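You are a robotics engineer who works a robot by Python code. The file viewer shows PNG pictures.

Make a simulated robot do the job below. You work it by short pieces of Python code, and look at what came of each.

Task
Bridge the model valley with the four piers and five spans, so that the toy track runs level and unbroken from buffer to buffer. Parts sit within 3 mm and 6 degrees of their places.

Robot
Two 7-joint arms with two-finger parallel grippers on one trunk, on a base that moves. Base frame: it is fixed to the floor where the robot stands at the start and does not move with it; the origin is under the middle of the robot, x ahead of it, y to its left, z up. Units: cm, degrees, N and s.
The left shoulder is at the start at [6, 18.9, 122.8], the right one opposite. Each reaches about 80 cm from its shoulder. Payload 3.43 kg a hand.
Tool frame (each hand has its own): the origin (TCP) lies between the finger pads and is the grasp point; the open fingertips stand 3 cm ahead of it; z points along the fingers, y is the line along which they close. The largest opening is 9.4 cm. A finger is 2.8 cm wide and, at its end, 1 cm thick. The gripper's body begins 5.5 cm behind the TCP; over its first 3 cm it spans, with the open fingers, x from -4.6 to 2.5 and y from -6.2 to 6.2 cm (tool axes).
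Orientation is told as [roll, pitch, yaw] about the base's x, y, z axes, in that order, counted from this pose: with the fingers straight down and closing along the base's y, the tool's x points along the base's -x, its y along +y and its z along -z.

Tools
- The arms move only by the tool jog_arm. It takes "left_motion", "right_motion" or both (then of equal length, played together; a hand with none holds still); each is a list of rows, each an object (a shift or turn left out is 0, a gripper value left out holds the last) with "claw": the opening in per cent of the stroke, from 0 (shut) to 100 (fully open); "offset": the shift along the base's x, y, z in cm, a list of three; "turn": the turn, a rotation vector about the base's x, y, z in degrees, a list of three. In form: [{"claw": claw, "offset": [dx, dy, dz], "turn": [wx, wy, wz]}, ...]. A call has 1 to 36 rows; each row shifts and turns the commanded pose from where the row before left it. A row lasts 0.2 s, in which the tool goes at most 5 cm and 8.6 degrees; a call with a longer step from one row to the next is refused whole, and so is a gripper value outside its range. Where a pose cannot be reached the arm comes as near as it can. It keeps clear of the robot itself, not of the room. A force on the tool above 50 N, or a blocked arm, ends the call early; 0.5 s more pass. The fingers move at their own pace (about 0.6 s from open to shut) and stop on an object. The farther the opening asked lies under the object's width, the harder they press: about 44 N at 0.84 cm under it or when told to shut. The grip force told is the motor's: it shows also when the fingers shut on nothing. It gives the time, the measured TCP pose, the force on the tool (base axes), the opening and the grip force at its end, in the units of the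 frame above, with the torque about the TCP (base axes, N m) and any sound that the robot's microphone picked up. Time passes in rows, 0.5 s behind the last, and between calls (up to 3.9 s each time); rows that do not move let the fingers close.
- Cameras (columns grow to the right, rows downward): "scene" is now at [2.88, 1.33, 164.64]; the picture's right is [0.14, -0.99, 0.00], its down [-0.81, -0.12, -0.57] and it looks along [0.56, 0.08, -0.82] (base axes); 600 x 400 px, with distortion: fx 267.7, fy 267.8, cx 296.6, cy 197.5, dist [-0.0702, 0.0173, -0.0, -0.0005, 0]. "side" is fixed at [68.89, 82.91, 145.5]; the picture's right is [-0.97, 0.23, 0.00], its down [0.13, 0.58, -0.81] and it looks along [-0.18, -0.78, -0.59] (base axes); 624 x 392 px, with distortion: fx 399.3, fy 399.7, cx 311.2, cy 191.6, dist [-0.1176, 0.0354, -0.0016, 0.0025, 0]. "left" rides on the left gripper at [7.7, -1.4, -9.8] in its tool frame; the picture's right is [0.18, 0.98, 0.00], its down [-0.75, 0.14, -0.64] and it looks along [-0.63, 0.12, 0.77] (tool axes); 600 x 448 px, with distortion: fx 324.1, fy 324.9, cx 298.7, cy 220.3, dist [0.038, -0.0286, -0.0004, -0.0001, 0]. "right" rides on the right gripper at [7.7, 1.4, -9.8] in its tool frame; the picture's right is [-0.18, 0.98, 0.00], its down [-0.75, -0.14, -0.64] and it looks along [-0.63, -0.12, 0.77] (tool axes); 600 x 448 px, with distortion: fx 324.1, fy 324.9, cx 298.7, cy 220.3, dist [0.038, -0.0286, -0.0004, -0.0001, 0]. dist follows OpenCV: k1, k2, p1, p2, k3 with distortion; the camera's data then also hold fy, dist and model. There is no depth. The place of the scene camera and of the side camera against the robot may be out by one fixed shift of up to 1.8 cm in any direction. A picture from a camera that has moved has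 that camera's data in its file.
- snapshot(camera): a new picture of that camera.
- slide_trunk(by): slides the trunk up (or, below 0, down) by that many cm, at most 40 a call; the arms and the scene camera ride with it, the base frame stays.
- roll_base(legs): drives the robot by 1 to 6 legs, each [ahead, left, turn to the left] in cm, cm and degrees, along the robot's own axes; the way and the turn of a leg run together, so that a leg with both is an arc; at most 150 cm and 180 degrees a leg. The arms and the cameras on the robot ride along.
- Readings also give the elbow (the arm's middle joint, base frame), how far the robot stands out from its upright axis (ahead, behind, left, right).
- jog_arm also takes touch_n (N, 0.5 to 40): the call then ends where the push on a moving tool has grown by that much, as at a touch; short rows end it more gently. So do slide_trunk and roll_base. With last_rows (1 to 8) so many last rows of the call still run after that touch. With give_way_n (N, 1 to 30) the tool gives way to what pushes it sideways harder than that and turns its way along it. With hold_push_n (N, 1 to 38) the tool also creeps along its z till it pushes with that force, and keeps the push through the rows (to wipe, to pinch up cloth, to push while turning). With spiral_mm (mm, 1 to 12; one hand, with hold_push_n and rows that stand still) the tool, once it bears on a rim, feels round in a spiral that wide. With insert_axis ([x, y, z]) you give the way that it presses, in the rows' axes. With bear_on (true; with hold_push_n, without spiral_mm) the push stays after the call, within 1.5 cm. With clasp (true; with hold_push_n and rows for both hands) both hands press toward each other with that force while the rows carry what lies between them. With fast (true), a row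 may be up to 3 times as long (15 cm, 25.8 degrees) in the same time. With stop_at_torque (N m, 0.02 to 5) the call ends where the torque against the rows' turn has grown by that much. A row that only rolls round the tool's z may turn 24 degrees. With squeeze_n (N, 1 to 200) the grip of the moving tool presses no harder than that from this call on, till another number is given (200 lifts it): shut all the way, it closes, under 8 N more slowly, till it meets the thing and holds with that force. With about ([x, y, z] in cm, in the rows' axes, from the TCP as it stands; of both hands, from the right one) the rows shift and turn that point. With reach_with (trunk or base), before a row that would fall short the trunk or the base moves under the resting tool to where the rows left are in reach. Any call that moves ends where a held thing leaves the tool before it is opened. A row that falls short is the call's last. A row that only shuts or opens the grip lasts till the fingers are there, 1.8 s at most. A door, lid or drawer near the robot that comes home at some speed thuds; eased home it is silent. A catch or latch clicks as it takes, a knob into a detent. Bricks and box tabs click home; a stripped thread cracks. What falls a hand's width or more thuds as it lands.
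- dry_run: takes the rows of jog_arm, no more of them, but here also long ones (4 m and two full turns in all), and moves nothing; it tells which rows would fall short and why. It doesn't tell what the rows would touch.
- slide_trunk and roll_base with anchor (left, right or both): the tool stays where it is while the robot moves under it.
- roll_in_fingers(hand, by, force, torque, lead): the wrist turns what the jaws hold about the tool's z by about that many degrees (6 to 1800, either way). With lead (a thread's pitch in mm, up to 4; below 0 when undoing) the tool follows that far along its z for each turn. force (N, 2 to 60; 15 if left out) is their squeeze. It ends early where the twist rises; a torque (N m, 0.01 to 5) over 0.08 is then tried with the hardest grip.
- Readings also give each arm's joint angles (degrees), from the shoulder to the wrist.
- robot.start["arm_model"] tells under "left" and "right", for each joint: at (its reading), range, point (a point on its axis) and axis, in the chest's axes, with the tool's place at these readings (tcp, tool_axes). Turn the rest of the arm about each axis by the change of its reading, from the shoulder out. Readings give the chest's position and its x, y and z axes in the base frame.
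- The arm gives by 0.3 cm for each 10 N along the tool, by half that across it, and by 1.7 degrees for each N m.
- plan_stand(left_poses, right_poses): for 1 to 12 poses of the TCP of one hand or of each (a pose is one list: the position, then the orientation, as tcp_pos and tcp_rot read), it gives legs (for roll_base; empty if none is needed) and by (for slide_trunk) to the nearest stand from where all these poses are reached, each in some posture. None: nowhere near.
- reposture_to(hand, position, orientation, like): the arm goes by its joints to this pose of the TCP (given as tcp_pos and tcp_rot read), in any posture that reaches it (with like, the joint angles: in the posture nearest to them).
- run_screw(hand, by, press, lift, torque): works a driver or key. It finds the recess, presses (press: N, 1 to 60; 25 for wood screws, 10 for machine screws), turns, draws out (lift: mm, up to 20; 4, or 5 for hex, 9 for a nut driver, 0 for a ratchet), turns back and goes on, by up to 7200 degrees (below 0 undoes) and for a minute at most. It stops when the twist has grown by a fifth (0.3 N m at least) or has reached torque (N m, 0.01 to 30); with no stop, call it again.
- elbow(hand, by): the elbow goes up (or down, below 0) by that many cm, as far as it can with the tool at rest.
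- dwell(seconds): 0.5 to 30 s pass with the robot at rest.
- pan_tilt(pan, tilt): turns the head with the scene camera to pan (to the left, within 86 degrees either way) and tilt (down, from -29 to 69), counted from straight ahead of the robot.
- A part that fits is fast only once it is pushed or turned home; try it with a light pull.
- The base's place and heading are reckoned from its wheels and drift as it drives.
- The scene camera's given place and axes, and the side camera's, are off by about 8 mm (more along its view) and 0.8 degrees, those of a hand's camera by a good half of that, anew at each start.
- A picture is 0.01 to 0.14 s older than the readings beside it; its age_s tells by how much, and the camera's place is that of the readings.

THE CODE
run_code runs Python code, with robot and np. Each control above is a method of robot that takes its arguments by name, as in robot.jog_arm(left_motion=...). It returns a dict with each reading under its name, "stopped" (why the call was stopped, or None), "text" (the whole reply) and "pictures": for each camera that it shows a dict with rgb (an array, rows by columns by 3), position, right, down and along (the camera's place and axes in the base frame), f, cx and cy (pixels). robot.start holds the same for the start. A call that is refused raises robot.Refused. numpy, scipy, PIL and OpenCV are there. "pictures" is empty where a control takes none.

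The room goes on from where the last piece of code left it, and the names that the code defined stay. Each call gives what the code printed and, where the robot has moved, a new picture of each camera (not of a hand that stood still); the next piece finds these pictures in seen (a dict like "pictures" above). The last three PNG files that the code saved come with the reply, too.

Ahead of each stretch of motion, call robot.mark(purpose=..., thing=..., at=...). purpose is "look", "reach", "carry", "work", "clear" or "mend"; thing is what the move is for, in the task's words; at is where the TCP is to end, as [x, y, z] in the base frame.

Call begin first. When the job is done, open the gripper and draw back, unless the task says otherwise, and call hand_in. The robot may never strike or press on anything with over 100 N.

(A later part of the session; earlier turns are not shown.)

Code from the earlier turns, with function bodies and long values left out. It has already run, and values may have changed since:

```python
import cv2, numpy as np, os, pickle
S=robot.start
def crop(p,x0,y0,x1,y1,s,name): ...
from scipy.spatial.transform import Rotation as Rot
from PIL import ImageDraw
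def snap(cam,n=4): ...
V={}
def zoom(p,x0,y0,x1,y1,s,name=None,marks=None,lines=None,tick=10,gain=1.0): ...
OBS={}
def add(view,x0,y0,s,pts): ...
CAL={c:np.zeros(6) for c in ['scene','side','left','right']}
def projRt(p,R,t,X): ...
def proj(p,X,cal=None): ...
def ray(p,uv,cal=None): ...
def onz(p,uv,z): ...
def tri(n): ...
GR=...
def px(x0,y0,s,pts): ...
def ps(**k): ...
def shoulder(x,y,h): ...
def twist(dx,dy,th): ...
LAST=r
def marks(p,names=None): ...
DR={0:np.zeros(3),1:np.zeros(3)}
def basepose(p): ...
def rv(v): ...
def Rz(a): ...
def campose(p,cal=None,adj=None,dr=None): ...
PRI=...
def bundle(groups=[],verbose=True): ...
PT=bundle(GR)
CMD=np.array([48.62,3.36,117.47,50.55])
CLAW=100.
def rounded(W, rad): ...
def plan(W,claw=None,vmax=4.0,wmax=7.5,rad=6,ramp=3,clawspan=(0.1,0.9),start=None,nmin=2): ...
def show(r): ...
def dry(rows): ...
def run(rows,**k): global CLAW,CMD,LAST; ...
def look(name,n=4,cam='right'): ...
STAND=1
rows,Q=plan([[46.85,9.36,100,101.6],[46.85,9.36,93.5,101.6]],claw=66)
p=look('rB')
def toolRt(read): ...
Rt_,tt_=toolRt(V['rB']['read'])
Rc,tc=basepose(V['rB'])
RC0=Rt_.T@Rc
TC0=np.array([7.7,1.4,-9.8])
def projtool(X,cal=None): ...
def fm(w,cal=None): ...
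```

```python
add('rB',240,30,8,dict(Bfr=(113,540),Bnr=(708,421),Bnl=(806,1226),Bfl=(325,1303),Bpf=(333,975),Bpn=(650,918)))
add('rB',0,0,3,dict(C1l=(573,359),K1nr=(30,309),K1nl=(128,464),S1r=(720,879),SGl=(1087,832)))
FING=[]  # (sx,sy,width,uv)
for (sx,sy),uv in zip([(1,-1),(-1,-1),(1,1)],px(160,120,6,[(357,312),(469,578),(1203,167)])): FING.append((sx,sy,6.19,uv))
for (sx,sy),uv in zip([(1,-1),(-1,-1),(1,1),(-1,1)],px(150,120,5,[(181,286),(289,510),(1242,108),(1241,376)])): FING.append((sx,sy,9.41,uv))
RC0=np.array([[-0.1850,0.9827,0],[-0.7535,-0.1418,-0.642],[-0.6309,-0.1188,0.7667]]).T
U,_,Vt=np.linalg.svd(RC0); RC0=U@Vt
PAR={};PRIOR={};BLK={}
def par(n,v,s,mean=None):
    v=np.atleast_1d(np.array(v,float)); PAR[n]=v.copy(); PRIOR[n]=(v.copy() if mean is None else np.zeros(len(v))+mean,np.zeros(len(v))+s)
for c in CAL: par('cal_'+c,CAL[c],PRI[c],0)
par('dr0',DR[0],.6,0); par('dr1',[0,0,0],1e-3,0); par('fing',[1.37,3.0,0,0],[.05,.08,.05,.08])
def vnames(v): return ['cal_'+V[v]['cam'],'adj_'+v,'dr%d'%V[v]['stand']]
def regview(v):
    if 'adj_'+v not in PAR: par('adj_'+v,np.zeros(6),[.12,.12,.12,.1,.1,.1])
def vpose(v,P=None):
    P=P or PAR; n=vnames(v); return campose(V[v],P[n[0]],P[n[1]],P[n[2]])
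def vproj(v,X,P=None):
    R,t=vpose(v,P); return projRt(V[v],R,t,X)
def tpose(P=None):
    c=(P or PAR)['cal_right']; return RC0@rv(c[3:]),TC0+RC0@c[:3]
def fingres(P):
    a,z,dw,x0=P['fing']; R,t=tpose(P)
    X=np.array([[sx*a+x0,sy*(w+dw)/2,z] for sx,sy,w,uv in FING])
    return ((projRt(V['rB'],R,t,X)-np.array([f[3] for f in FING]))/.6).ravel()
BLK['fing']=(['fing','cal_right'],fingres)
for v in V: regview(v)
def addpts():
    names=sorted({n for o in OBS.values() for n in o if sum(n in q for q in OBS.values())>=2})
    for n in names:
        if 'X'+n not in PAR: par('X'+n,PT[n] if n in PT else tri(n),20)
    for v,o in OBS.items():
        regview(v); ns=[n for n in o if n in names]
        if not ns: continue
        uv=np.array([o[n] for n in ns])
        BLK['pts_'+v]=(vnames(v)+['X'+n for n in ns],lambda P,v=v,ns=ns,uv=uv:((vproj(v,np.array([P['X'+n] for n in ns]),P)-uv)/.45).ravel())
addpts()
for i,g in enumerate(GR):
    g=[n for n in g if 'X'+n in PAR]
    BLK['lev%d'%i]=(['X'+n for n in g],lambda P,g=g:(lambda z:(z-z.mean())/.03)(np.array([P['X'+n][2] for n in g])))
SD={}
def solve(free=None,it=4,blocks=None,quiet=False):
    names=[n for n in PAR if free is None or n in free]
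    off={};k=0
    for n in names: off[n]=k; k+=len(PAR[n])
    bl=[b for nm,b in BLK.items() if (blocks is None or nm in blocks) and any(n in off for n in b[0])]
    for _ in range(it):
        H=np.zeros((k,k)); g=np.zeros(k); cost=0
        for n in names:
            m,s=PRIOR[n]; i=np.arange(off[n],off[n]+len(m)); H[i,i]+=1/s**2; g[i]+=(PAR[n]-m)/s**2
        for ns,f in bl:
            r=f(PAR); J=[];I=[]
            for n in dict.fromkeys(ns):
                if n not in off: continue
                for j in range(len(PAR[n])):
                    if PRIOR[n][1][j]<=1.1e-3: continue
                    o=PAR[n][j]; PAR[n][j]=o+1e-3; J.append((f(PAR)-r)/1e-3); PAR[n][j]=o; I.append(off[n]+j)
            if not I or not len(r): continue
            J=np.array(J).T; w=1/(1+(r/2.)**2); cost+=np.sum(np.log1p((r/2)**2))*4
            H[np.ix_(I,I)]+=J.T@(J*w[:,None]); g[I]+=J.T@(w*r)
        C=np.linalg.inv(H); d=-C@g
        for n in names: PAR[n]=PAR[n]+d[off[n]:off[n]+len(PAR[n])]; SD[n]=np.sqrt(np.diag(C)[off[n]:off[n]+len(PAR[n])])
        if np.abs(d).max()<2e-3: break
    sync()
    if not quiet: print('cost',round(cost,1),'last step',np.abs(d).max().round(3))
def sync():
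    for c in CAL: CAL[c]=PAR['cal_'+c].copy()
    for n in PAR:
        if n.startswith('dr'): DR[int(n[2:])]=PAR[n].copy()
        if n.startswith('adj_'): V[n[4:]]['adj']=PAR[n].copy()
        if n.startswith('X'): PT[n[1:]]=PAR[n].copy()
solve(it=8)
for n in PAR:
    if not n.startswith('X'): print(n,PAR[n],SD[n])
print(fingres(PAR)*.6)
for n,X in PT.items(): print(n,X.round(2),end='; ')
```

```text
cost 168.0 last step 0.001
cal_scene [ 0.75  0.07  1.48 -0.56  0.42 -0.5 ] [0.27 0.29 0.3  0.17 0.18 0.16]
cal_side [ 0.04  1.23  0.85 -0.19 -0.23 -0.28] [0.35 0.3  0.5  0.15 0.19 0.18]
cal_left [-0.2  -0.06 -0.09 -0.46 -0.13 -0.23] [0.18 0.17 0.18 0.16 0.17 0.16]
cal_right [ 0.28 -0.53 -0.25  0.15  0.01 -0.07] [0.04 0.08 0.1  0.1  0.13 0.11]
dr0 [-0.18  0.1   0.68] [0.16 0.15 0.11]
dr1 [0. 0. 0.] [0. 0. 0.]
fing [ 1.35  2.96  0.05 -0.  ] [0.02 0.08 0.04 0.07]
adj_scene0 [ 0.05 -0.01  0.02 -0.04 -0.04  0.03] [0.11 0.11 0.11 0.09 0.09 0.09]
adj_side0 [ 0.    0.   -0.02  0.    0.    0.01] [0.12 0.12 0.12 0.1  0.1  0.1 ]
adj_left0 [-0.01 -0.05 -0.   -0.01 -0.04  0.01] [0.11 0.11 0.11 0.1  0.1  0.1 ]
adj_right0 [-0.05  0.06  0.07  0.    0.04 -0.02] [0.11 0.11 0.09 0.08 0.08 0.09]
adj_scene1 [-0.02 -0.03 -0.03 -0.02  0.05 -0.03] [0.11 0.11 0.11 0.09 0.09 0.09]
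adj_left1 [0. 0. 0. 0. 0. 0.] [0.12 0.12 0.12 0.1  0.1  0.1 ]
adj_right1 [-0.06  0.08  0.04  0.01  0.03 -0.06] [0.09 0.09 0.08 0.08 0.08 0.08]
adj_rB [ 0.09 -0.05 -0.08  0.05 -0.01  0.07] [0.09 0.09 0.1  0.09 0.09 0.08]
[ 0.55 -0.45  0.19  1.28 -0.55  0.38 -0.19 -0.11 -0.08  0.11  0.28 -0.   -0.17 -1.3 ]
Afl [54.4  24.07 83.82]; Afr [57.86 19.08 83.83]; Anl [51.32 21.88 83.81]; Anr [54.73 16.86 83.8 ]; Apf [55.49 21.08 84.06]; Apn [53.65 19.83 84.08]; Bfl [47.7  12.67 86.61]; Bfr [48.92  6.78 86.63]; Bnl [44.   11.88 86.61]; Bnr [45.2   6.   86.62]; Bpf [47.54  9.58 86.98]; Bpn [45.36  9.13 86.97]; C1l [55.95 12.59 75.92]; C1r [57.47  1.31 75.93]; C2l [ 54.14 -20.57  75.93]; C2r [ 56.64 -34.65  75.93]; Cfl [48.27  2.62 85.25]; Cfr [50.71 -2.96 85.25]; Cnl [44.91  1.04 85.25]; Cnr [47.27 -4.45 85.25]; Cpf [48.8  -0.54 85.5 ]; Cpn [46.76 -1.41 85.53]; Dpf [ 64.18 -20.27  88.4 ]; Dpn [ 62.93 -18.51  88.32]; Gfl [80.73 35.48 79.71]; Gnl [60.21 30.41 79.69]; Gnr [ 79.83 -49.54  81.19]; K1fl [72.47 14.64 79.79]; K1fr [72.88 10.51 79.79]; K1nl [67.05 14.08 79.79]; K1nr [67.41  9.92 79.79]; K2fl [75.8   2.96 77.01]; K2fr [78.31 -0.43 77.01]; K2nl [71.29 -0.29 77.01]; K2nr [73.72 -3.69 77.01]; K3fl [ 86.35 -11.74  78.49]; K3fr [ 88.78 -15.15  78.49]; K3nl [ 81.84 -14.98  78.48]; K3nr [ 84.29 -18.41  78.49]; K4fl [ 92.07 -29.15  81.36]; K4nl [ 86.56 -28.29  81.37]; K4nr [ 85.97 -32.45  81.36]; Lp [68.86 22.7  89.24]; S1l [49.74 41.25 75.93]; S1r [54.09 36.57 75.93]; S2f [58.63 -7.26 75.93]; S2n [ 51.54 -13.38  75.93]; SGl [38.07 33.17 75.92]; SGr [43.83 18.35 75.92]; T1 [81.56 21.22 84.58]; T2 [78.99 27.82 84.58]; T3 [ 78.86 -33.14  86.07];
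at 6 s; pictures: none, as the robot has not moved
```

```python
for c in('left','right'): PRIOR['cal_'+c]=(np.zeros(6),np.array([.35,.35,.5,.4,.4,.4]))
from scipy.ndimage import map_coordinates, gaussian_filter
OBJ={}
# dims
par('dpier',[3.02,1.9,.6,2.72,2.0,.4],[.2,.2,.2,.2,.2,.2])   # cap a,b,thick; foot a,b,thick
par('dsock',[2.8,2.12,.5],[.2,.2,.2])
par('dspan',[2.0,.28,1.0,.3,.28,1.45,1.1,.37],[.2,.1,.3,.1,.1,.2,.2,.1]) # half width, rail thick, rail top, deck top, sleeper half w, half len, hole from end, hole r
par('zt',[75.65],1.)
def seg(a,b,n,m=.12):
    t=np.linspace(m,1-m,n)[:,None]; a=np.array(a,float); b=np.array(b,float)
    return a+(b-a)*t,np.tile((b-a)/np.linalg.norm(b-a),(n,1))
def pack(L):
    # L: (pts,tan,n1,n2,tag)
    return (np.vstack([l[0] for l in L]),np.vstack([l[1] for l in L]),np.vstack([np.broadcast_to(l[2],l[0].shape) for l in L]),np.vstack([np.broadcast_to(l[3],l[0].shape) for l in L]),np.concatenate([[l[4]]*len(l[0]) for l in L]))
UP=np.array([0,0,1.])
def pier_model(P,o):
    a,b,tc,fa,fb,tf=P['dpier']; H=P['H'+o][0]; L=[]
    for s in(-1,1):
        L.append((*seg([-a,s*b,0],[a,s*b,0],12,.08),UP,[0,s,0],'capL'))
        L.append((*seg([-a,s*b,-tc],[a,s*b,-tc],10,.08),-UP,[0,s,0],'capLb'))
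        for q in(-1,1): L.append((*seg([s*a,q*1.42,0],[s*a,q*(b-.15),0],3,0),UP,[s,0,0],'capS'))
        for q in(-1,1): L.append((*seg([s*a,q*1.1,-tc],[s*a,q*(b-.15),-tc],3,0),-UP,[s,0,0],'capSb'))
        L.append((*seg([-fa,s*fb,tf-H],[fa,s*fb,tf-H],12,.06),UP,[0,s,0],'footL'))
        L.append((*seg([s*fa,-fb,tf-H],[s*fa,fb,tf-H],10,.08),UP,[s,0,0],'footS'))
    return pack(L)
def pier_boxes(P,o):
    a,b,tc,fa,fb,tf=P['dpier']; H=P['H'+o][0]
    return [([-a,-b,-tc],[a,b,0]),([-fa,-fb,-H],[fa,fb,tf-H]),([-1.25,-1.25,-H],[1.25,1.25,-tc]),([2.3,-1.3,0],[a,1.3,.55]),([-a,-1.3,0],[-2.3,1.3,.55])]
def sock_model(P,o):
    a,b,d=P['dsock']; L=[]
    for s in(-1,1):
        L.append((*seg([-a,s*b,0],[a,s*b,0],12,.08),UP,[0,-s,0],'rim'))
        L.append((*seg([s*a,-b,0],[s*a,b,0],10,.1),UP,[-s,0,0],'rim'))
    return pack(L)
def sp(s,y,z,k):
    # point on a span: arc length s from the middle, side offset y, curvature k (centre at +y for k>0)
    s,y,z=np.broadcast_arrays(np.array(s,float),np.array(y,float),np.array(z,float))
    if abs(k)<1e-9: return np.stack([s,y,z],-1),np.stack([s*0+1,s*0,s*0],-1),np.stack([s*0,s*0+1,s*0],-1)
    a=s*k; T=np.stack([np.cos(a),np.sin(a),a*0],-1); N=np.stack([-np.sin(a),np.cos(a),a*0],-1)
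    return np.stack([np.sin(a)/k,(1-np.cos(a))/k,z],-1)+N*y[...,None],T,N
def span_dims(P,o):
    Lh,ang,pitch=P['L'+o]; return Lh,(np.radians(ang)/(2*Lh) if OBJ[o]['curved'] else 0.),pitch
def span_model(P,o):
    w,rt,rh,dz,sw,sl,he,hr=P['dspan']; Lh,k,pitch=span_dims(P,o); n=OBJ[o]['ns']; L=[]
    for i in range(n):
        X,T,N=sp((i-(n-1)/2)*pitch,np.linspace(-sl+.35,sl-.35,4),dz,k)
        for q in(-1,1): L.append((X+q*sw*T,N,UP,UP,'slp+' if q>0 else 'slp-'))
        for q in(-1,1):
            X,T,N=sp([(i-(n-1)/2)*pitch],q*sl,dz,k); L.append((X,T,UP,UP,'slpE'))
    ss=np.linspace(-Lh+.4,Lh-.4,int(Lh*2))
    if o=='SG': ss=np.r_[np.linspace(-Lh+.3,-Lh+1.8,4),np.linspace(Lh-1.8,Lh-.3,4)]
    for q in(-1,1):
        X,T,N=sp(ss,q*w,rh,k); L.append((X,T,UP,q*N,'railT'))
        X,T,N=sp(ss,q*w,0,k); L.append((X,T,-UP,q*N,'railB'))
        X,T,N=sp(q*Lh,np.linspace(-w+.6,w-.6,6),dz,k); L.append((X,N,UP,q*T,'end'))
        C,T,N=sp([q*(Lh-he)],0,dz,k); a=np.linspace(0,2*np.pi,10,endpoint=False); u=np.c_[np.cos(a),np.sin(a),0*a]
        L.append((C+hr*u,np.c_[-u[:,1],u[:,0],0*a],UP,UP,'hole'))
    return pack(L)
def span_boxes(P,o):
    w,rt,rh,dz=P['dspan'][:4]; Lh,k,_=span_dims(P,o); B=[]
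    for s in np.arange(-Lh+.25,Lh,.5):
        for q in(-1,1):
            c=sp([s],q*(w-rt/2),0,k)[0][0]; B.append((c+[-.27,-rt/2,0],c+[.27,rt/2,rh]))
        c=sp([s],0,0,k)[0][0]; B.append((c+[-.25,-w+.1,0],c+[.25,w-.1,dz]))
    if o=='SG':
        for q in(-1,1): B.append(([-Lh+2,min(q*w,q*(w+.5)),0],[Lh-2,max(q*w,q*(w+.5)),2.7]))
    return B
MOD={'pier':(pier_model,pier_boxes),'sock':(sock_model,lambda P,o:[]),'span':(span_model,span_boxes)}
def dimnames(o):
    t=OBJ[o]['type']; return {'pier':['dpier','H'+o],'sock':['dsock'],'span':['dspan','L'+o]}.get(t,[])
# an instance: (object, pose parameter, kind) kind: table / free / held
INST={}
def inames(i):
    o,kind=INST[i]; return dimnames(o)+['P'+i]+(['zt'] if kind=='table' else [])+(['cal_right'] if kind=='held' else [])
FL=np.diag([-1.,1,-1])
def ipose(i,P=None,v=None):
    P=P or PAR; o,kind=INST[i]; q=P['P'+i]
    if kind=='table': return Rz(q[2]),np.array([q[0],q[1],P['zt'][0]+(P['H'+o][0] if OBJ[o]['type']=='pier' else 0)])
    R=rv([q[4],q[5],0])@Rz(q[3]) if len(q)>4 else Rz(q[3])
    if kind=='free': return R,q[:3]
    # held: pose in the upright tool frame (x forward = -tool x, y, z up)
    Rc,tc=vpose(v,P); Rk,tk=tpose(P); Rt=Rc@Rk.T; tt=tc-Rt@tk; Ru=Rt@FL
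    return Ru@R,tt+Ru@q[:3]
def toolworld(v,P=None):
    Rc,tc=vpose(v,P); Rk,tk=tpose(P); Rt=Rc@Rk.T; return Rt@FL,tc-Rt@tk
def hits(O,X,R,t,boxes,grow):
    if not boxes: return np.zeros(len(X),bool)
    o=(O-t)@R; d=(X-O)@R; lo=np.array([b[0] for b in boxes])-grow; hi=np.array([b[1] for b in boxes])+grow
    with np.errstate(divide='ignore',invalid='ignore'):
        t1=(lo[None]-o)/d[:,None]; t2=(hi[None]-o)/d[:,None]
    tn=np.minimum(t1,t2).max(2); tf=np.maximum(t1,t2).min(2)
    lim=1-(.1+3*max(grow,0))/np.linalg.norm(d,axis=1)
    return ((tn<tf)&(tn<lim[:,None])&(tf>0)).any(1)
def gripboxes(w):
    B=[([-2.6,-6.4,5.3],[4.7,6.4,12])]
    for s in(-1,1):
        for y0,y1,z0 in[(0,1.1,-3),(0,2.1,-.7)]:
            B.append(([-1.4,min(s*(w/2+y0),s*(w/2+y1)),z0],[1.4,max(s*(w/2+y0),s*(w/2+y1)),6]))
    return B
SEEN={}  # view -> instances present
EDG={}
def measure(v,i,rad=2.5,thr=7,tags=None,sig=.45):
    p=V[v]; o,kind=INST[i]; X,T,N1,N2,tag=MOD[OBJ[o]['type']][0](PAR,o); R,t=ipose(i,PAR,v)
    Xw=X@R.T+t; Tw=T@R.T; Rc,O=vpose(v); dv=O-Xw; dist=np.linalg.norm(dv,axis=1); dv/=dist[:,None]
    c1=((N1@R.T)*dv).sum(1); c2=((N2@R.T)*dv).sum(1)
    ok=(np.maximum(c1,c2)>.03)&((Xw-O)@Rc[:,2]>3)
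    ok&=~(np.isin(tag,['capLb','capSb','railB'])&(c2<.12))
    ok&=~(np.isin(tag,['capL','railT'])&(c2>.0)&(c2*.6*p['f']/dist<3.5))
    ok&=~(np.isin(tag,['railT'])&(c2>.0))
    if tags: ok&=np.isin(tag,tags)
    Y=(Xw-O)@Rc; ok&=(np.abs(Y[:,0]/Y[:,2])<1.15)&(np.abs(Y[:,1]/Y[:,2])<.9)
    uv=projRt(p,Rc,O,Xw); d=projRt(p,Rc,O,Xw+.02*Tw)-uv; d/=np.linalg.norm(d,axis=1)[:,None]+1e-12; n=np.c_[-d[:,1],d[:,0]]
    h,w=p['rgb'].shape[:2]; ok&=(uv[:,0]>4)&(uv[:,0]<w-5)&(uv[:,1]>4)&(uv[:,1]<h-5)
    for j in SEEN[v]:
        oj=INST[j][0]; Rj,tj=ipose(j,PAR,v); ok&=~hits(O,Xw,Rj,tj,MOD[OBJ[oj]['type']][1](PAR,oj),-.02 if j==i else .15)
    if p['cam']=='right':
        Ru,tu=toolworld(v); ok&=~hits(O,Xw,Ru,tu,gripboxes(p.get('read',{}).get('right_gripper_width',9.41)),.08)
    img=p['rgb'].astype(float); s=np.arange(-rad-1,rad+1.01,.25); keep=[];M=[]
    for k in np.where(ok)[0]:
        g=uv[k][None,None]+s[:,None,None]*n[k]+np.array([-1,0,1.])[None,:,None]*d[k]*(.4 if tag[k] in('hole','slpE','peg') else 1)
        pr=np.stack([map_coordinates(img[...,c],[g[...,1],g[...,0]],order=1).mean(1) for c in range(3)],1)
        gr=pr[6:]-pr[:-6]; ss=s[3:-3]; gr=gr/1.5
        if tag[k]=='rim':
            sg=np.sign((vproj(v,Xw[k]-.05*(R@N2[k]))[0]-uv[k])@n[k]); m=sg*(gr[:,1]*1.6-gr[:,0]*.9)
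        elif tag[k] in('slp+','slp-'):
            Tn=np.cross(T[k],UP)*(1 if tag[k]=='slp+' else -1); sg=np.sign((vproj(v,Xw[k]+.05*(R@Tn))[0]-uv[k])@n[k]); m=sg*gr.sum(1)/1.7
        elif tag[k] in('footL','footS'):
            sg=np.sign((vproj(v,Xw[k]+.05*(R@N2[k]))[0]-uv[k])@n[k]); m=-sg*(gr[:,0]*1.3-gr[:,2]*.7)
        else: m=np.linalg.norm(gr,axis=1)
        m=np.convolve(m,[.25,.5,.25],'same')
        pk=[a for a in range(1,len(m)-1) if m[a]>=m[a-1] and m[a]>m[a+1] and m[a]>thr and abs(ss[a])<=rad]
        if not pk: continue
        a=max(pk,key=lambda a:m[a]*np.exp(-.5*(ss[a]/rad)**2))
        lo=max(a-4,0);hi=min(a+5,len(m)); wv=np.maximum(m[lo:hi]-.7*m[a],0); e=(wv*ss[lo:hi]).sum()/wv.sum()
        keep.append(k); M.append(uv[k]+e*n[k])
    key='e_%s_%s'%(v,i)
    if len(keep)<3: BLK.pop(key,None); EDG.pop((v,i),None); return 0
    keep=np.array(keep); M=np.array(M); nn=n[keep]; EDG[(v,i)]=(keep,M,nn,tag[keep])
    def f(P):
        X=cached(P,o)[keep]; R,t=ipose(i,P,v); return ((vproj(v,X@R.T+t,P)-M)*nn).sum(1)/sig
    BLK[key]=(vnames(v)+inames(i),f); return len(keep)
_C={}
def cached(P,o):
    key=(o,)+tuple(np.concatenate([P[n] for n in dimnames(o)]))
    if key not in _C:
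        if len(_C)>3000: _C.clear()
        _C[key]=MOD[OBJ[o]['type']][0](P,o)[0]
    return _C[key]
def overlay(v,box,s,name,insts=None,gain=1.):
    x0,y0,x1,y1=box; im=zoom(V[v],x0,y0,x1,y1,s,tick=20,gain=gain); d=ImageDraw.Draw(im); f=lambda q:((q[0]-x0+.5)*s-.5,(q[1]-y0+.5)*s-.5)
    for i in insts or SEEN[v]:
        o=INST[i][0]; X=cached(PAR,o); R,t=ipose(i,PAR,v); Xw=X@R.T+t; Rc,O=vpose(v); Y=(Xw-O)@Rc
        good=(Y[:,2]>3)&(np.abs(Y[:,0]/Y[:,2])<1.15)&(np.abs(Y[:,1]/Y[:,2])<.9); uv=vproj(v,Xw)
        used=set(EDG[(v,i)][0]) if (v,i) in EDG else set()
        for k,q in enumerate(uv):
            if not good[k]: continue
            a,b=f(q)
            if k in used: d.ellipse([a-2,b-2,a+2,b+2],fill=(255,0,0))
            else: d.ellipse([a-1,b-1,a+1,b+1],fill=(0,0,255))
        if (v,i) in EDG:
            for q in EDG[(v,i)][1]:
                a,b=f(q); d.ellipse([a-1,b-1,a+1,b+1],fill=(0,255,255))
    im.save(name)
def ang(a,b): d=b-a; return np.degrees(np.arctan2(d[1],d[0]))
for o in 'ABCD':
    OBJ[o]=dict(type='pier'); INST[o]=(o,'table'); c=(PT[o+'pn']+PT[o+'pf'])/2
    par('H'+o,[c[2]-.3-75.65],.5); par('P'+o,[c[0],c[1],(ang(PT[o+'pn'],PT[o+'pf'])+90)],[2,2,10])
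PAR['PB'][2]=101.7; PAR['PA'][2]=124.5; PAR['PC'][2]=113.5; PAR['PD'][2]=35.6
for o in['K1','K2','K3','K4']:
    OBJ[o]=dict(type='sock'); INST[o]=(o,'free'); c=(PT[o+'nr']+PT[o+'fl'])/2
    par('P'+o,[*c,ang(PT[o+'nl'],PT[o+'fl'])],[2,2,2,10])
for o,(a,b),n,an in[('S1',('S1r','S1l'),3,0),('S2',('S2n','S2f'),5,0),('SG',('SGr','SGl'),8,0),('C1',('C1r','C1l'),6,30),('C2',('C2l','C2r'),7,45)]:
    OBJ[o]=dict(type='span',ns=n,curved=an>0); INST[o]=(o,'table'); D=np.linalg.norm(PT[a]-PT[b]); y=ang(PT[a],PT[b]); c=(PT[a]+PT[b])/2
    Lh=D/2*(1+np.radians(an*.85)**2/24)+1.1; k=np.radians(an)/(2*Lh); sag=k*(Lh-1.1)**2/2; c=c-Rz(y)@[0,sag,0]
    par('L'+o,[Lh,an,(Lh-2.35)*2/(n-1)],[.4,3 if an else 1e-3,.3]); par('P'+o,[c[0],c[1],y],[2,2,10]); print(o,PAR['L'+o],PAR['P'+o])
ALL=list(INST)
for v in['right0','right1','rB','left0']: SEEN[v]=list(ALL)
for v in['right1','rB']:
    print(v,{i:measure(v,i) for i in SEEN[v]})
overlay('rB',(100,0,400,310),5,'a.png'); overlay('right1',(150,0,510,210),5,'b.png')
```

```text
S1 [4.29 0.   1.94] [ 51.92  38.91 132.87]
S2 [5.78 0.   1.72] [ 55.08 -10.32  40.8 ]
SG [9.05 0.   1.91] [ 40.95  25.76 111.22]
C1 [ 6.84 30.    1.79] [57.33  7.04 97.69]
C2 [ 8.38 45.    2.01] [ 54.17 -27.83 -79.95]
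right1 {'A': 72, 'B': 58, 'C': 18, 'D': 36, 'K1': 44, 'K2': 44, 'K3': 44, 'K4': 0, 'S1': 0, 'S2': 45, 'SG': 124, 'C1': 118, 'C2': 0}
rB {'A': 22, 'B': 63, 'C': 0, 'D': 0, 'K1': 18, 'K2': 0, 'K3': 0, 'K4': 0, 'S1': 20, 'S2': 0, 'SG': 82, 'C1': 79, 'C2': 0}
at 6 s; pictures: a.png, b.png
```

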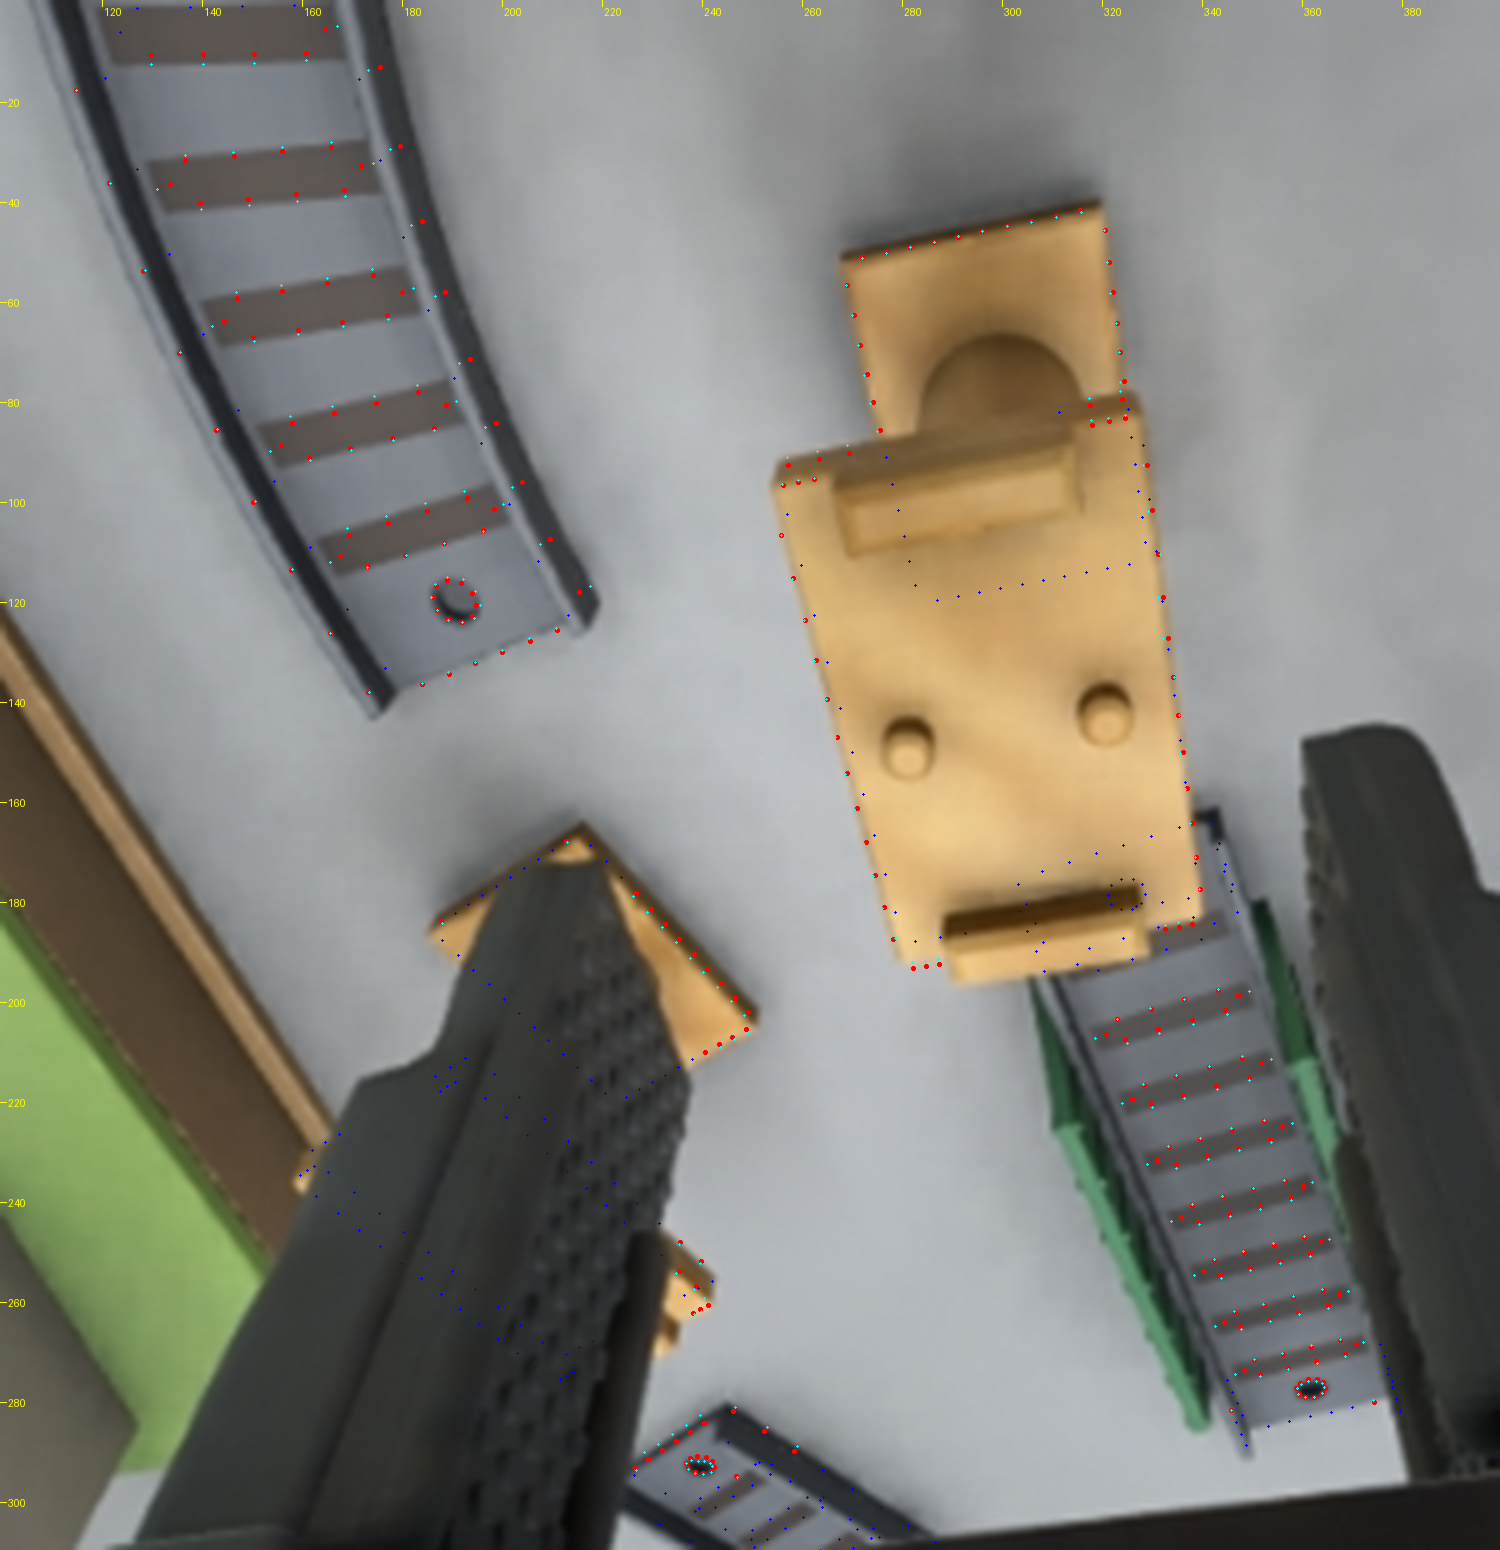

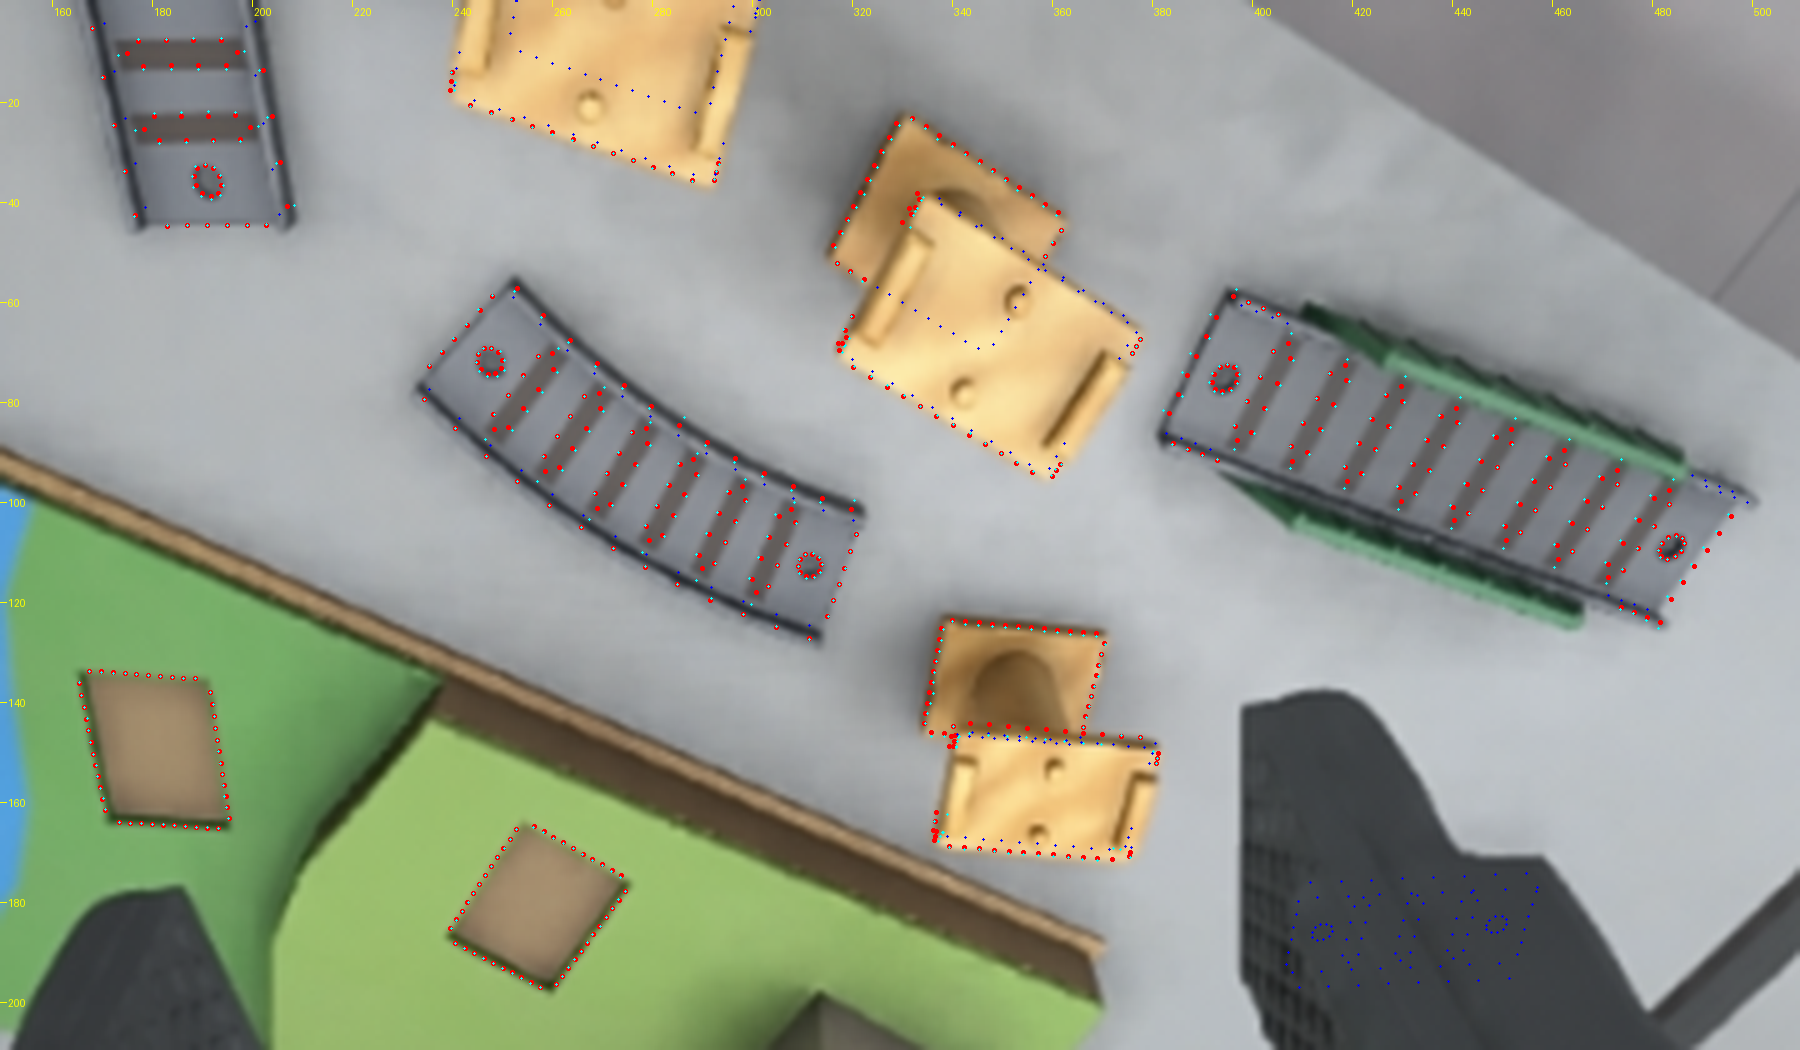

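```python
import inspect
def span_model(P,o):
    w,rt,rh,dz,sw,sl,he,hr=P['dspan']; Lh,k,pitch=span_dims(P,o); n=OBJ[o]['ns']; L=[]
    for i in range(n):
        X,T,N=sp((i-(n-1)/2)*pitch,np.linspace(-sl+.35,sl-.35,4),dz,k)
        for q in(-1,1): L.append((X+q*sw*T,N,UP,q*T,'slp'))
        for q in(-1,1):
            X,T,N=sp([(i-(n-1)/2)*pitch],q*sl,dz,k); L.append((X,T,UP,q*N,'slpE'))
    ss=np.linspace(-Lh+.4,Lh-.4,int(OBJ[o]['ns']*2+2))
    if o=='SG': ss=np.r_[np.linspace(-Lh+.3,-Lh+1.8,4),np.linspace(Lh-1.8,Lh-.3,4)]
    for q in(-1,1):
        X,T,N=sp(ss,q*w,rh,k); L.append((X,T,UP,q*N,'railT'))
        X,T,N=sp(ss,q*w,0,k); L.append((X,T,-UP,q*N,'railB'))
        X,T,N=sp(ss,q*(w-rt),rh,k); L.append((X,T,UP,-q*N,'railIt'))
        X,T,N=sp(ss,q*(w-rt),dz,k); L.append((X,T,-UP,-q*N,'railIb'))
        X,T,N=sp(q*Lh,np.linspace(-w+.6,w-.6,6),dz,k); L.append((X,N,UP,q*T,'end'))
        C,T,N=sp([q*(Lh-he)],0,dz,k); a=np.linspace(0,2*np.pi,10,endpoint=False); u=np.c_[np.cos(a),np.sin(a),0*a]
        L.append((C+hr*u,np.c_[-u[:,1],u[:,0],0*a],UP,-u,'hole'))
    return pack(L)
MOD['span']=(span_model,span_boxes); _C.clear()
def measure(v,i,rad=2.5,thr=7,tags=None,sig=.45):
    p=V[v]; o,kind=INST[i]; X,T,N1,N2,tag=MOD[OBJ[o]['type']][0](PAR,o); R,t=ipose(i,PAR,v)
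    Xw=X@R.T+t; Tw=T@R.T; Rc,O=vpose(v); dv=O-Xw; dist=np.linalg.norm(dv,axis=1); dv/=dist[:,None]
    c1=((N1@R.T)*dv).sum(1); c2=((N2@R.T)*dv).sum(1); pp=p['f']/dist
    ok=(np.maximum(c1,c2)>.03)&((Xw-O)@Rc[:,2]>3)
    ok&=~(np.isin(tag,['capLb','capSb'])&(c2<.03))
    ok&=~(np.isin(tag,['capL','capS'])&(c2>-.02)&(c2*.6*pp<3.))
    ok&=~(np.isin(tag,['railT','railB','railIt','railIb'])&(c2*.8*pp<2.5))
    ok&=~(np.isin(tag,['railT','railIt'])&(c1*.28*pp<2.2))
    ok&=~(np.isin(tag,['end'])&(c2>0)&(c2*.3*pp<2.))
    ok&=~(np.isin(tag,['hole'])&(c2*.3*pp<1.2))
    ok&=~(np.isin(tag,['slpE'])&(pp<11))
    if tags: ok&=np.isin(tag,tags)
    Y=(Xw-O)@Rc; ok&=(np.abs(Y[:,0]/Y[:,2])<1.15)&(np.abs(Y[:,1]/Y[:,2])<.9)
    uv=projRt(p,Rc,O,Xw); d=projRt(p,Rc,O,Xw+.02*Tw)-uv; d/=np.linalg.norm(d,axis=1)[:,None]+1e-12; n=np.c_[-d[:,1],d[:,0]]
    s2=np.sign(((projRt(p,Rc,O,Xw+.03*N2@R.T)-uv)*n).sum(1)); s1=np.sign(((projRt(p,Rc,O,Xw+.03*N1@R.T)-uv)*n).sum(1))
    h,w=p['rgb'].shape[:2]; ok&=(uv[:,0]>4)&(uv[:,0]<w-5)&(uv[:,1]>4)&(uv[:,1]<h-5)
    for j in SEEN[v]:
        oj=INST[j][0]; Rj,tj=ipose(j,PAR,v); ok&=~hits(O,Xw,Rj,tj,MOD[OBJ[oj]['type']][1](PAR,oj),(-.02 if OBJ[o]['type']!='span' else -.05) if j==i else .15)
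    if p['cam']=='right':
        Ru,tu=toolworld(v); ok&=~hits(O,Xw,Ru,tu,gripboxes(p.get('read',{}).get('right_gripper_width',9.41)),.08)
    img=p['rgb'].astype(float); s=np.arange(-rad-1,rad+1.01,.25); keep=[];M=[]
    for k in np.where(ok)[0]:
        g=uv[k][None,None]+s[:,None,None]*n[k]+np.array([-1,0,1.])[None,:,None]*d[k]*(.4 if tag[k] in('hole','slpE','peg') else 1)
        pr=np.stack([map_coordinates(img[...,c],[g[...,1],g[...,0]],order=1).mean(1) for c in range(3)],1)
        gr=(pr[6:]-pr[:-6])/1.5; ss=s[3:-3]; tg=tag[k]; lum=gr.sum(1)/1.7; wood=gr[:,0]-gr[:,2]
        if tg=='rim': m=-s2[k]*(gr[:,1]*1.6-gr[:,0]*.9)
        elif tg in('slp','slpE'): m=s2[k]*lum
        elif tg in('footL','footS'): m=-s2[k]*(gr[:,0]*1.2-gr[:,2]*.9)
        elif tg in('capL','capS'): m=-s2[k]*(wood if c2[k]<=0 else lum)
        elif tg in('capLb','capSb'): m=-s2[k]*wood
        elif tg in('railT','railIt','hole','peg'): m=-s2[k]*lum
        elif tg in('railB','railIb'): m=s2[k]*lum
        elif tg=='end' and c2[k]>0: m=-s2[k]*lum
        else: m=np.linalg.norm(gr,axis=1)
        m=np.convolve(m,[.25,.5,.25],'same')
        pk=[a for a in range(1,len(m)-1) if m[a]>=m[a-1] and m[a]>m[a+1] and m[a]>thr and abs(ss[a])<=rad]
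        if not pk: continue
        a=max(pk,key=lambda a:m[a]*np.exp(-.5*(ss[a]/rad)**2))
        lo=max(a-4,0);hi=min(a+5,len(m)); wv=np.maximum(m[lo:hi]-.7*m[a],0); e=(wv*ss[lo:hi]).sum()/wv.sum()
        keep.append(k); M.append(uv[k]+e*n[k])
    key='e_%s_%s'%(v,i)
    if len(keep)<3: BLK.pop(key,None); EDG.pop((v,i),None); return 0
    keep=np.array(keep); M=np.array(M); nn=n[keep]; EDG[(v,i)]=(keep,M,nn,tag[keep])
    def f(P):
        X=cached(P,o)[keep]; R,t=ipose(i,P,v); return ((vproj(v,X@R.T+t,P)-M)*nn).sum(1)/sig
    BLK[key]=(vnames(v)+inames(i),f); return len(keep)
def rms(v):
    out={}
    for (vv,i) in EDG:
        if vv==v:
            r=BLK['e_%s_%s'%(v,i)][1](PAR)*.45; out[i]=(len(r),round(float(np.sqrt(np.mean(r*r))),2))
    return out
PAR['dspan']=np.array([1.95,.25,1.1,.3,.3,1.55,1.1,.37])
SEEN['right0']=[i for i in ALL]; SEEN['left0']=['A','B','C','S1','S2','SG']
import time; t0=time.time()
for rad in(3,2,1.5):
    for v in['right0','right1','rB','left0']:
        for i in SEEN[v]: measure(v,i,rad)
    solve(it=3)
print(time.time()-t0)
for v in SEEN: print(v,rms(v))
def report(pre=None):
    for n in PAR:
        if not n.startswith('X') and (pre is None or n.startswith(pre)): print(n,PAR[n],SD.get(n))
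report()
overlay('rB',(100,0,400,310),5,'a.png')
```

```text
cost 547.3 last step 0.043
cost 529.3 last step 0.007
cost 495.3 last step 0.003
5.308658123016357
right0 {'A': (63, 0.4), 'B': (65, 0.35), 'C': (62, 0.28), 'D': (65, 0.29), 'K2': (44, 0.09), 'K3': (23, 0.08), 'S2': (46, 0.11), 'SG': (38, 0.11), 'C1': (16, 0.13), 'C2': (55, 0.08)}
right1 {'A': (65, 0.27), 'B': (57, 0.18), 'C': (18, 0.14), 'D': (35, 0.45), 'K1': (44, 0.12), 'K2': (44, 0.11), 'K3': (44, 0.13), 'S2': (22, 0.11), 'SG': (70, 0.13), 'C1': (54, 0.11)}
rB {'A': (21, 0.42), 'B': (63, 0.4), 'K1': (17, 0.13), 'S1': (8, 0.17), 'SG': (62, 0.12), 'C1': (85, 0.14)}
left0 {'A': (61, 0.27), 'B': (61, 0.26), 'C': (61, 0.23), 'S1': (35, 0.11), 'S2': (47, 0.17), 'SG': (69, 0.17)}
cal_scene [ 0.81  0.05  1.61 -0.6   0.38 -0.48] [0.26 0.29 0.29 0.17 0.17 0.16]
cal_side [ 0.06  1.17  1.08 -0.2  -0.2  -0.33] [0.35 0.29 0.45 0.15 0.19 0.17]
cal_left [-0.17 -0.17 -0.05 -0.5  -0.21 -0.29] [0.19 0.17 0.18 0.11 0.15 0.15]
cal_right [ 0.25 -0.51 -0.23  0.26  0.11 -0.03] [0.03 0.08 0.11 0.07 0.11 0.11]
dr0 [-0.14  0.08  0.68] [0.16 0.15 0.1 ]
dr1 [0. 0. 0.] [0. 0. 0.]
fing [1.35 2.97 0.05 0.  ] [0.02 0.08 0.04 0.07]
adj_scene0 [ 0.05  0.    0.02 -0.04 -0.04  0.03] [0.11 0.11 0.11 0.09 0.08 0.09]
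adj_side0 [-0.    0.   -0.02  0.    0.    0.01] [0.12 0.12 0.12 0.1  0.1  0.1 ]
adj_left0 [-0.01 -0.02 -0.01 -0.02 -0.03  0.01] [0.12 0.12 0.12 0.1  0.1  0.1 ]
adj_right0 [-0.04  0.02  0.04 -0.02  0.03 -0.02] [0.11 0.11 0.08 0.07 0.07 0.09]
adj_scene1 [-0.02 -0.04 -0.03 -0.02  0.05 -0.03] [0.11 0.11 0.11 0.09 0.08 0.09]
adj_left1 [0. 0. 0. 0. 0. 0.] [0.12 0.12 0.12 0.1  0.1  0.1 ]
adj_right1 [-0.04  0.03  0.05  0.04  0.01 -0.07] [0.09 0.08 0.08 0.07 0.06 0.07]
adj_rB [ 0.06  0.   -0.05 -0.01  0.01  0.08] [0.09 0.08 0.1  0.07 0.07 0.07]
dpier [3.   1.9  0.46 2.72 2.02 0.59] [0.01 0.01 0.02 0.01 0.01 0.05]
dsock [2.78 2.09 0.5 ] [0.02 0.01 0.2 ]
dspan [2.2  0.3  1.28 0.41 0.34 1.65 1.07 0.35] [0.04 0.08 0.04 0.04 0.   0.05 0.06 0.04]
zt [75.62] [0.23]
HA [8.28] [0.06]
PA [ 54.53  20.44 124.45] [0.11 0.14 0.25]
HB [11.09] [0.07]
PB [ 46.43   9.33 101.57] [0.09 0.11 0.19]
HC [9.74] [0.07]
PC [ 47.76  -0.95 113.44] [0.09 0.11 0.24]
HD [12.52] [0.08]
PD [ 63.53 -19.36  36.15] [0.14 0.15 0.37]
PK1 [69.89 12.23 79.82  6.04] [0.16 0.14 0.22 0.41]
PK2 [74.66 -0.39 77.04 35.66] [0.18 0.13 0.24 0.45]
PK3 [ 85.25 -15.05  78.41  35.74] [0.25 0.17 0.26 0.52]
PK4 [ 89.02 -30.8   81.36  -8.82] [ 2.  2.  2. 10.]
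LS1 [4.28 0.   1.86] [0.03 0.   0.02]
PS1 [ 51.87  38.77 133.41] [0.14 0.2  0.65]
LS2 [5.72 0.   1.68] [0.03 0.   0.01]
PS2 [ 55.08 -10.34  40.6 ] [1.31 1.52 0.38]
LSG [9.   0.   1.89] [0.04 0.   0.01]
PSG [ 40.88  25.67 111.09] [0.14 0.16 0.31]
LC1 [ 6.79 29.59  1.77] [0.03 0.8  0.01]
PC1 [57.23  7.02 97.83] [0.11 0.11 0.21]
LC2 [ 8.35 45.28  1.99] [0.37 2.61 0.13]
PC2 [ 53.81 -27.79 -79.8 ] [1.35 0.29 0.72]
at 6 s; pictures: a.png
```

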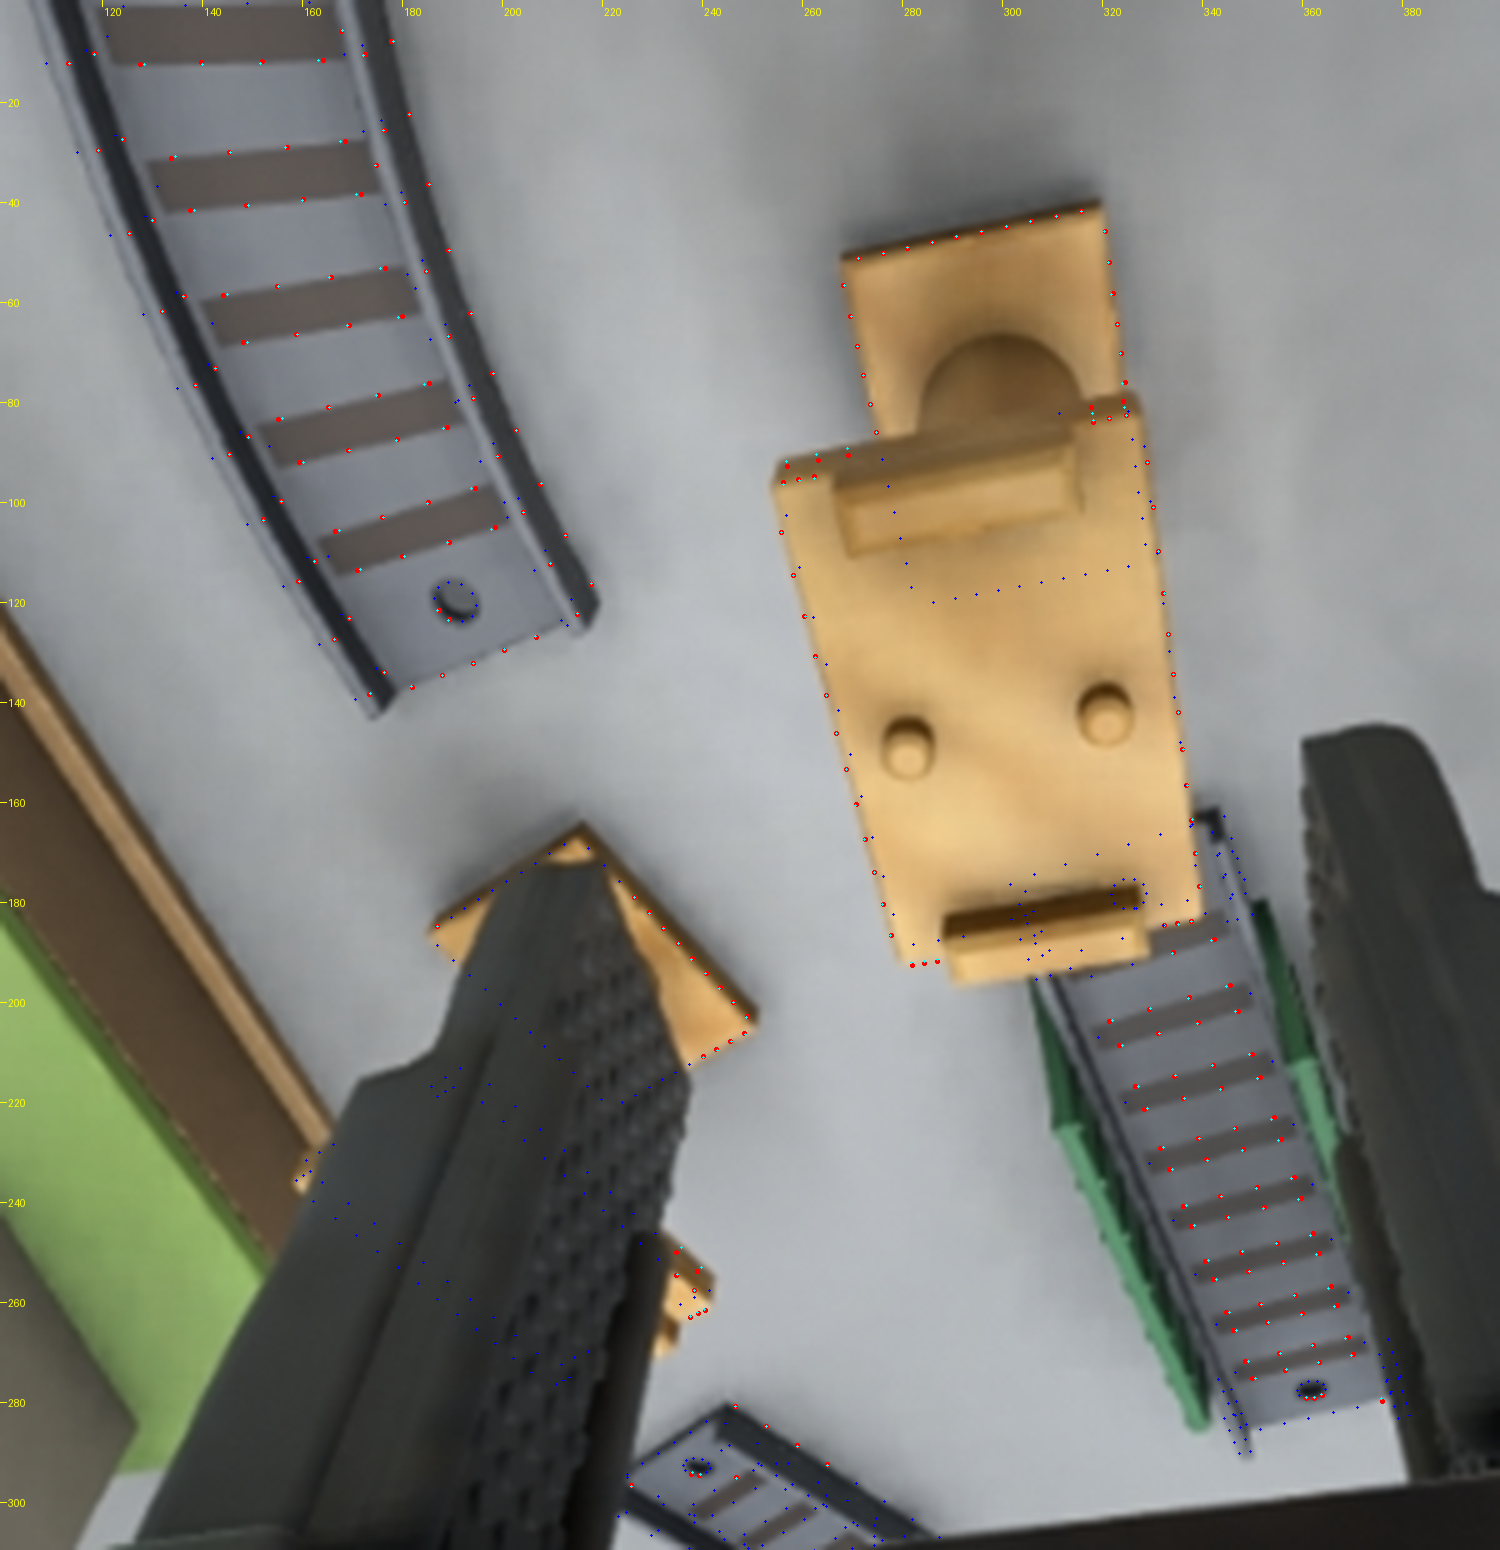

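```python
def tw(v):
    R,t=toolworld(v); y=np.degrees(np.arctan2(R[1,0],R[0,0])); y=V[v]['cmd'][3]+(y-V[v]['cmd'][3]+180)%360-180
    return np.r_[t,y],np.degrees([np.arctan2(R[2,1],R[2,2]),-np.arcsin(R[2,0])])
def near(a,ref,m=180): return ref+(a-ref+m/2)%m-m/2
def fit(v,insts,rads=(4,2,1.5),free=None,quiet=False):
    regview(v); SEEN[v]=list(insts)
    for rad in rads:
        for i in insts: measure(v,i,rad)
        solve(free=['adj_'+v]+['P'+i for i in insts if INST[i][1]=='held']+(free or []),it=4,quiet=True)
    if not quiet: print(v,rms(v),'adj',PAR['adj_'+v])
cur,tilt=tw('rB'); print(cur,tilt,cur-CMD)
R,t=ipose('B'); tgt=np.r_[t+[0,0,1.7],PAR['PB'][2]]; d=tgt-cur; print(tgt,d)
rows,Q=plan([CMD+d*[1,1,.55,1],CMD+d],claw=58,vmax=2.2,ramp=2)
print(len(rows)); run(rows); p=look('rB2')
fit('rB2',['A','B','C','K1','S1','SG','C1','S2']); solve(it=3)
cur,tilt=tw('rB2'); R,t=ipose('B'); print(cur,tilt,cur-CMD,'pier-tcp (tool)',Rz(-cur[3])@(t-cur[:3]),PAR['PB'][2]-cur[3])
overlay('rB2',(120,0,460,310),4,'a.png')
```

```text
[ 46.79   9.38  93.74 101.54] [0.05 0.02] [-0.06  0.02  0.24 -0.06]
[ 46.43   9.33  88.41 101.57] [-0.36 -0.05 -5.32  0.04]
4
t 7.2 stopped None pos [46.33, 9.47, 88.27] rot [0.1, 0.3, 101.4] F [0.0, 0.6, 0.2] T [-0.01, -0.01, 0.02] w 5.47 gf 0.1 
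 q [-24.2, 43.0, 31.3, 99.5, -0.3, 6.5, -26.5] chest [19.12, -15.35, 122.65] cmd [ 46.49   9.31  88.18 101.64]
  > right joints allow a turn about the tool's z of: [200.0, -140.0]
rB2 {'B': (55, 0.48), 'SG': (23, 0.07), 'C1': (97, 0.24), 'C': (3, 0.7)} adj [ 0.05 -0.09 -0.11 -0.14  0.01 -0.04]
cost 535.2 last step 0.013
[ 46.36   9.32  88.24 101.52] [0.23 0.44] [-0.13  0.01  0.06 -0.12] pier-tcp (tool) [ 0.01 -0.04 -1.43] 0.03157420923419352
at 7 s; pictures: scene, right, side, a.png
```

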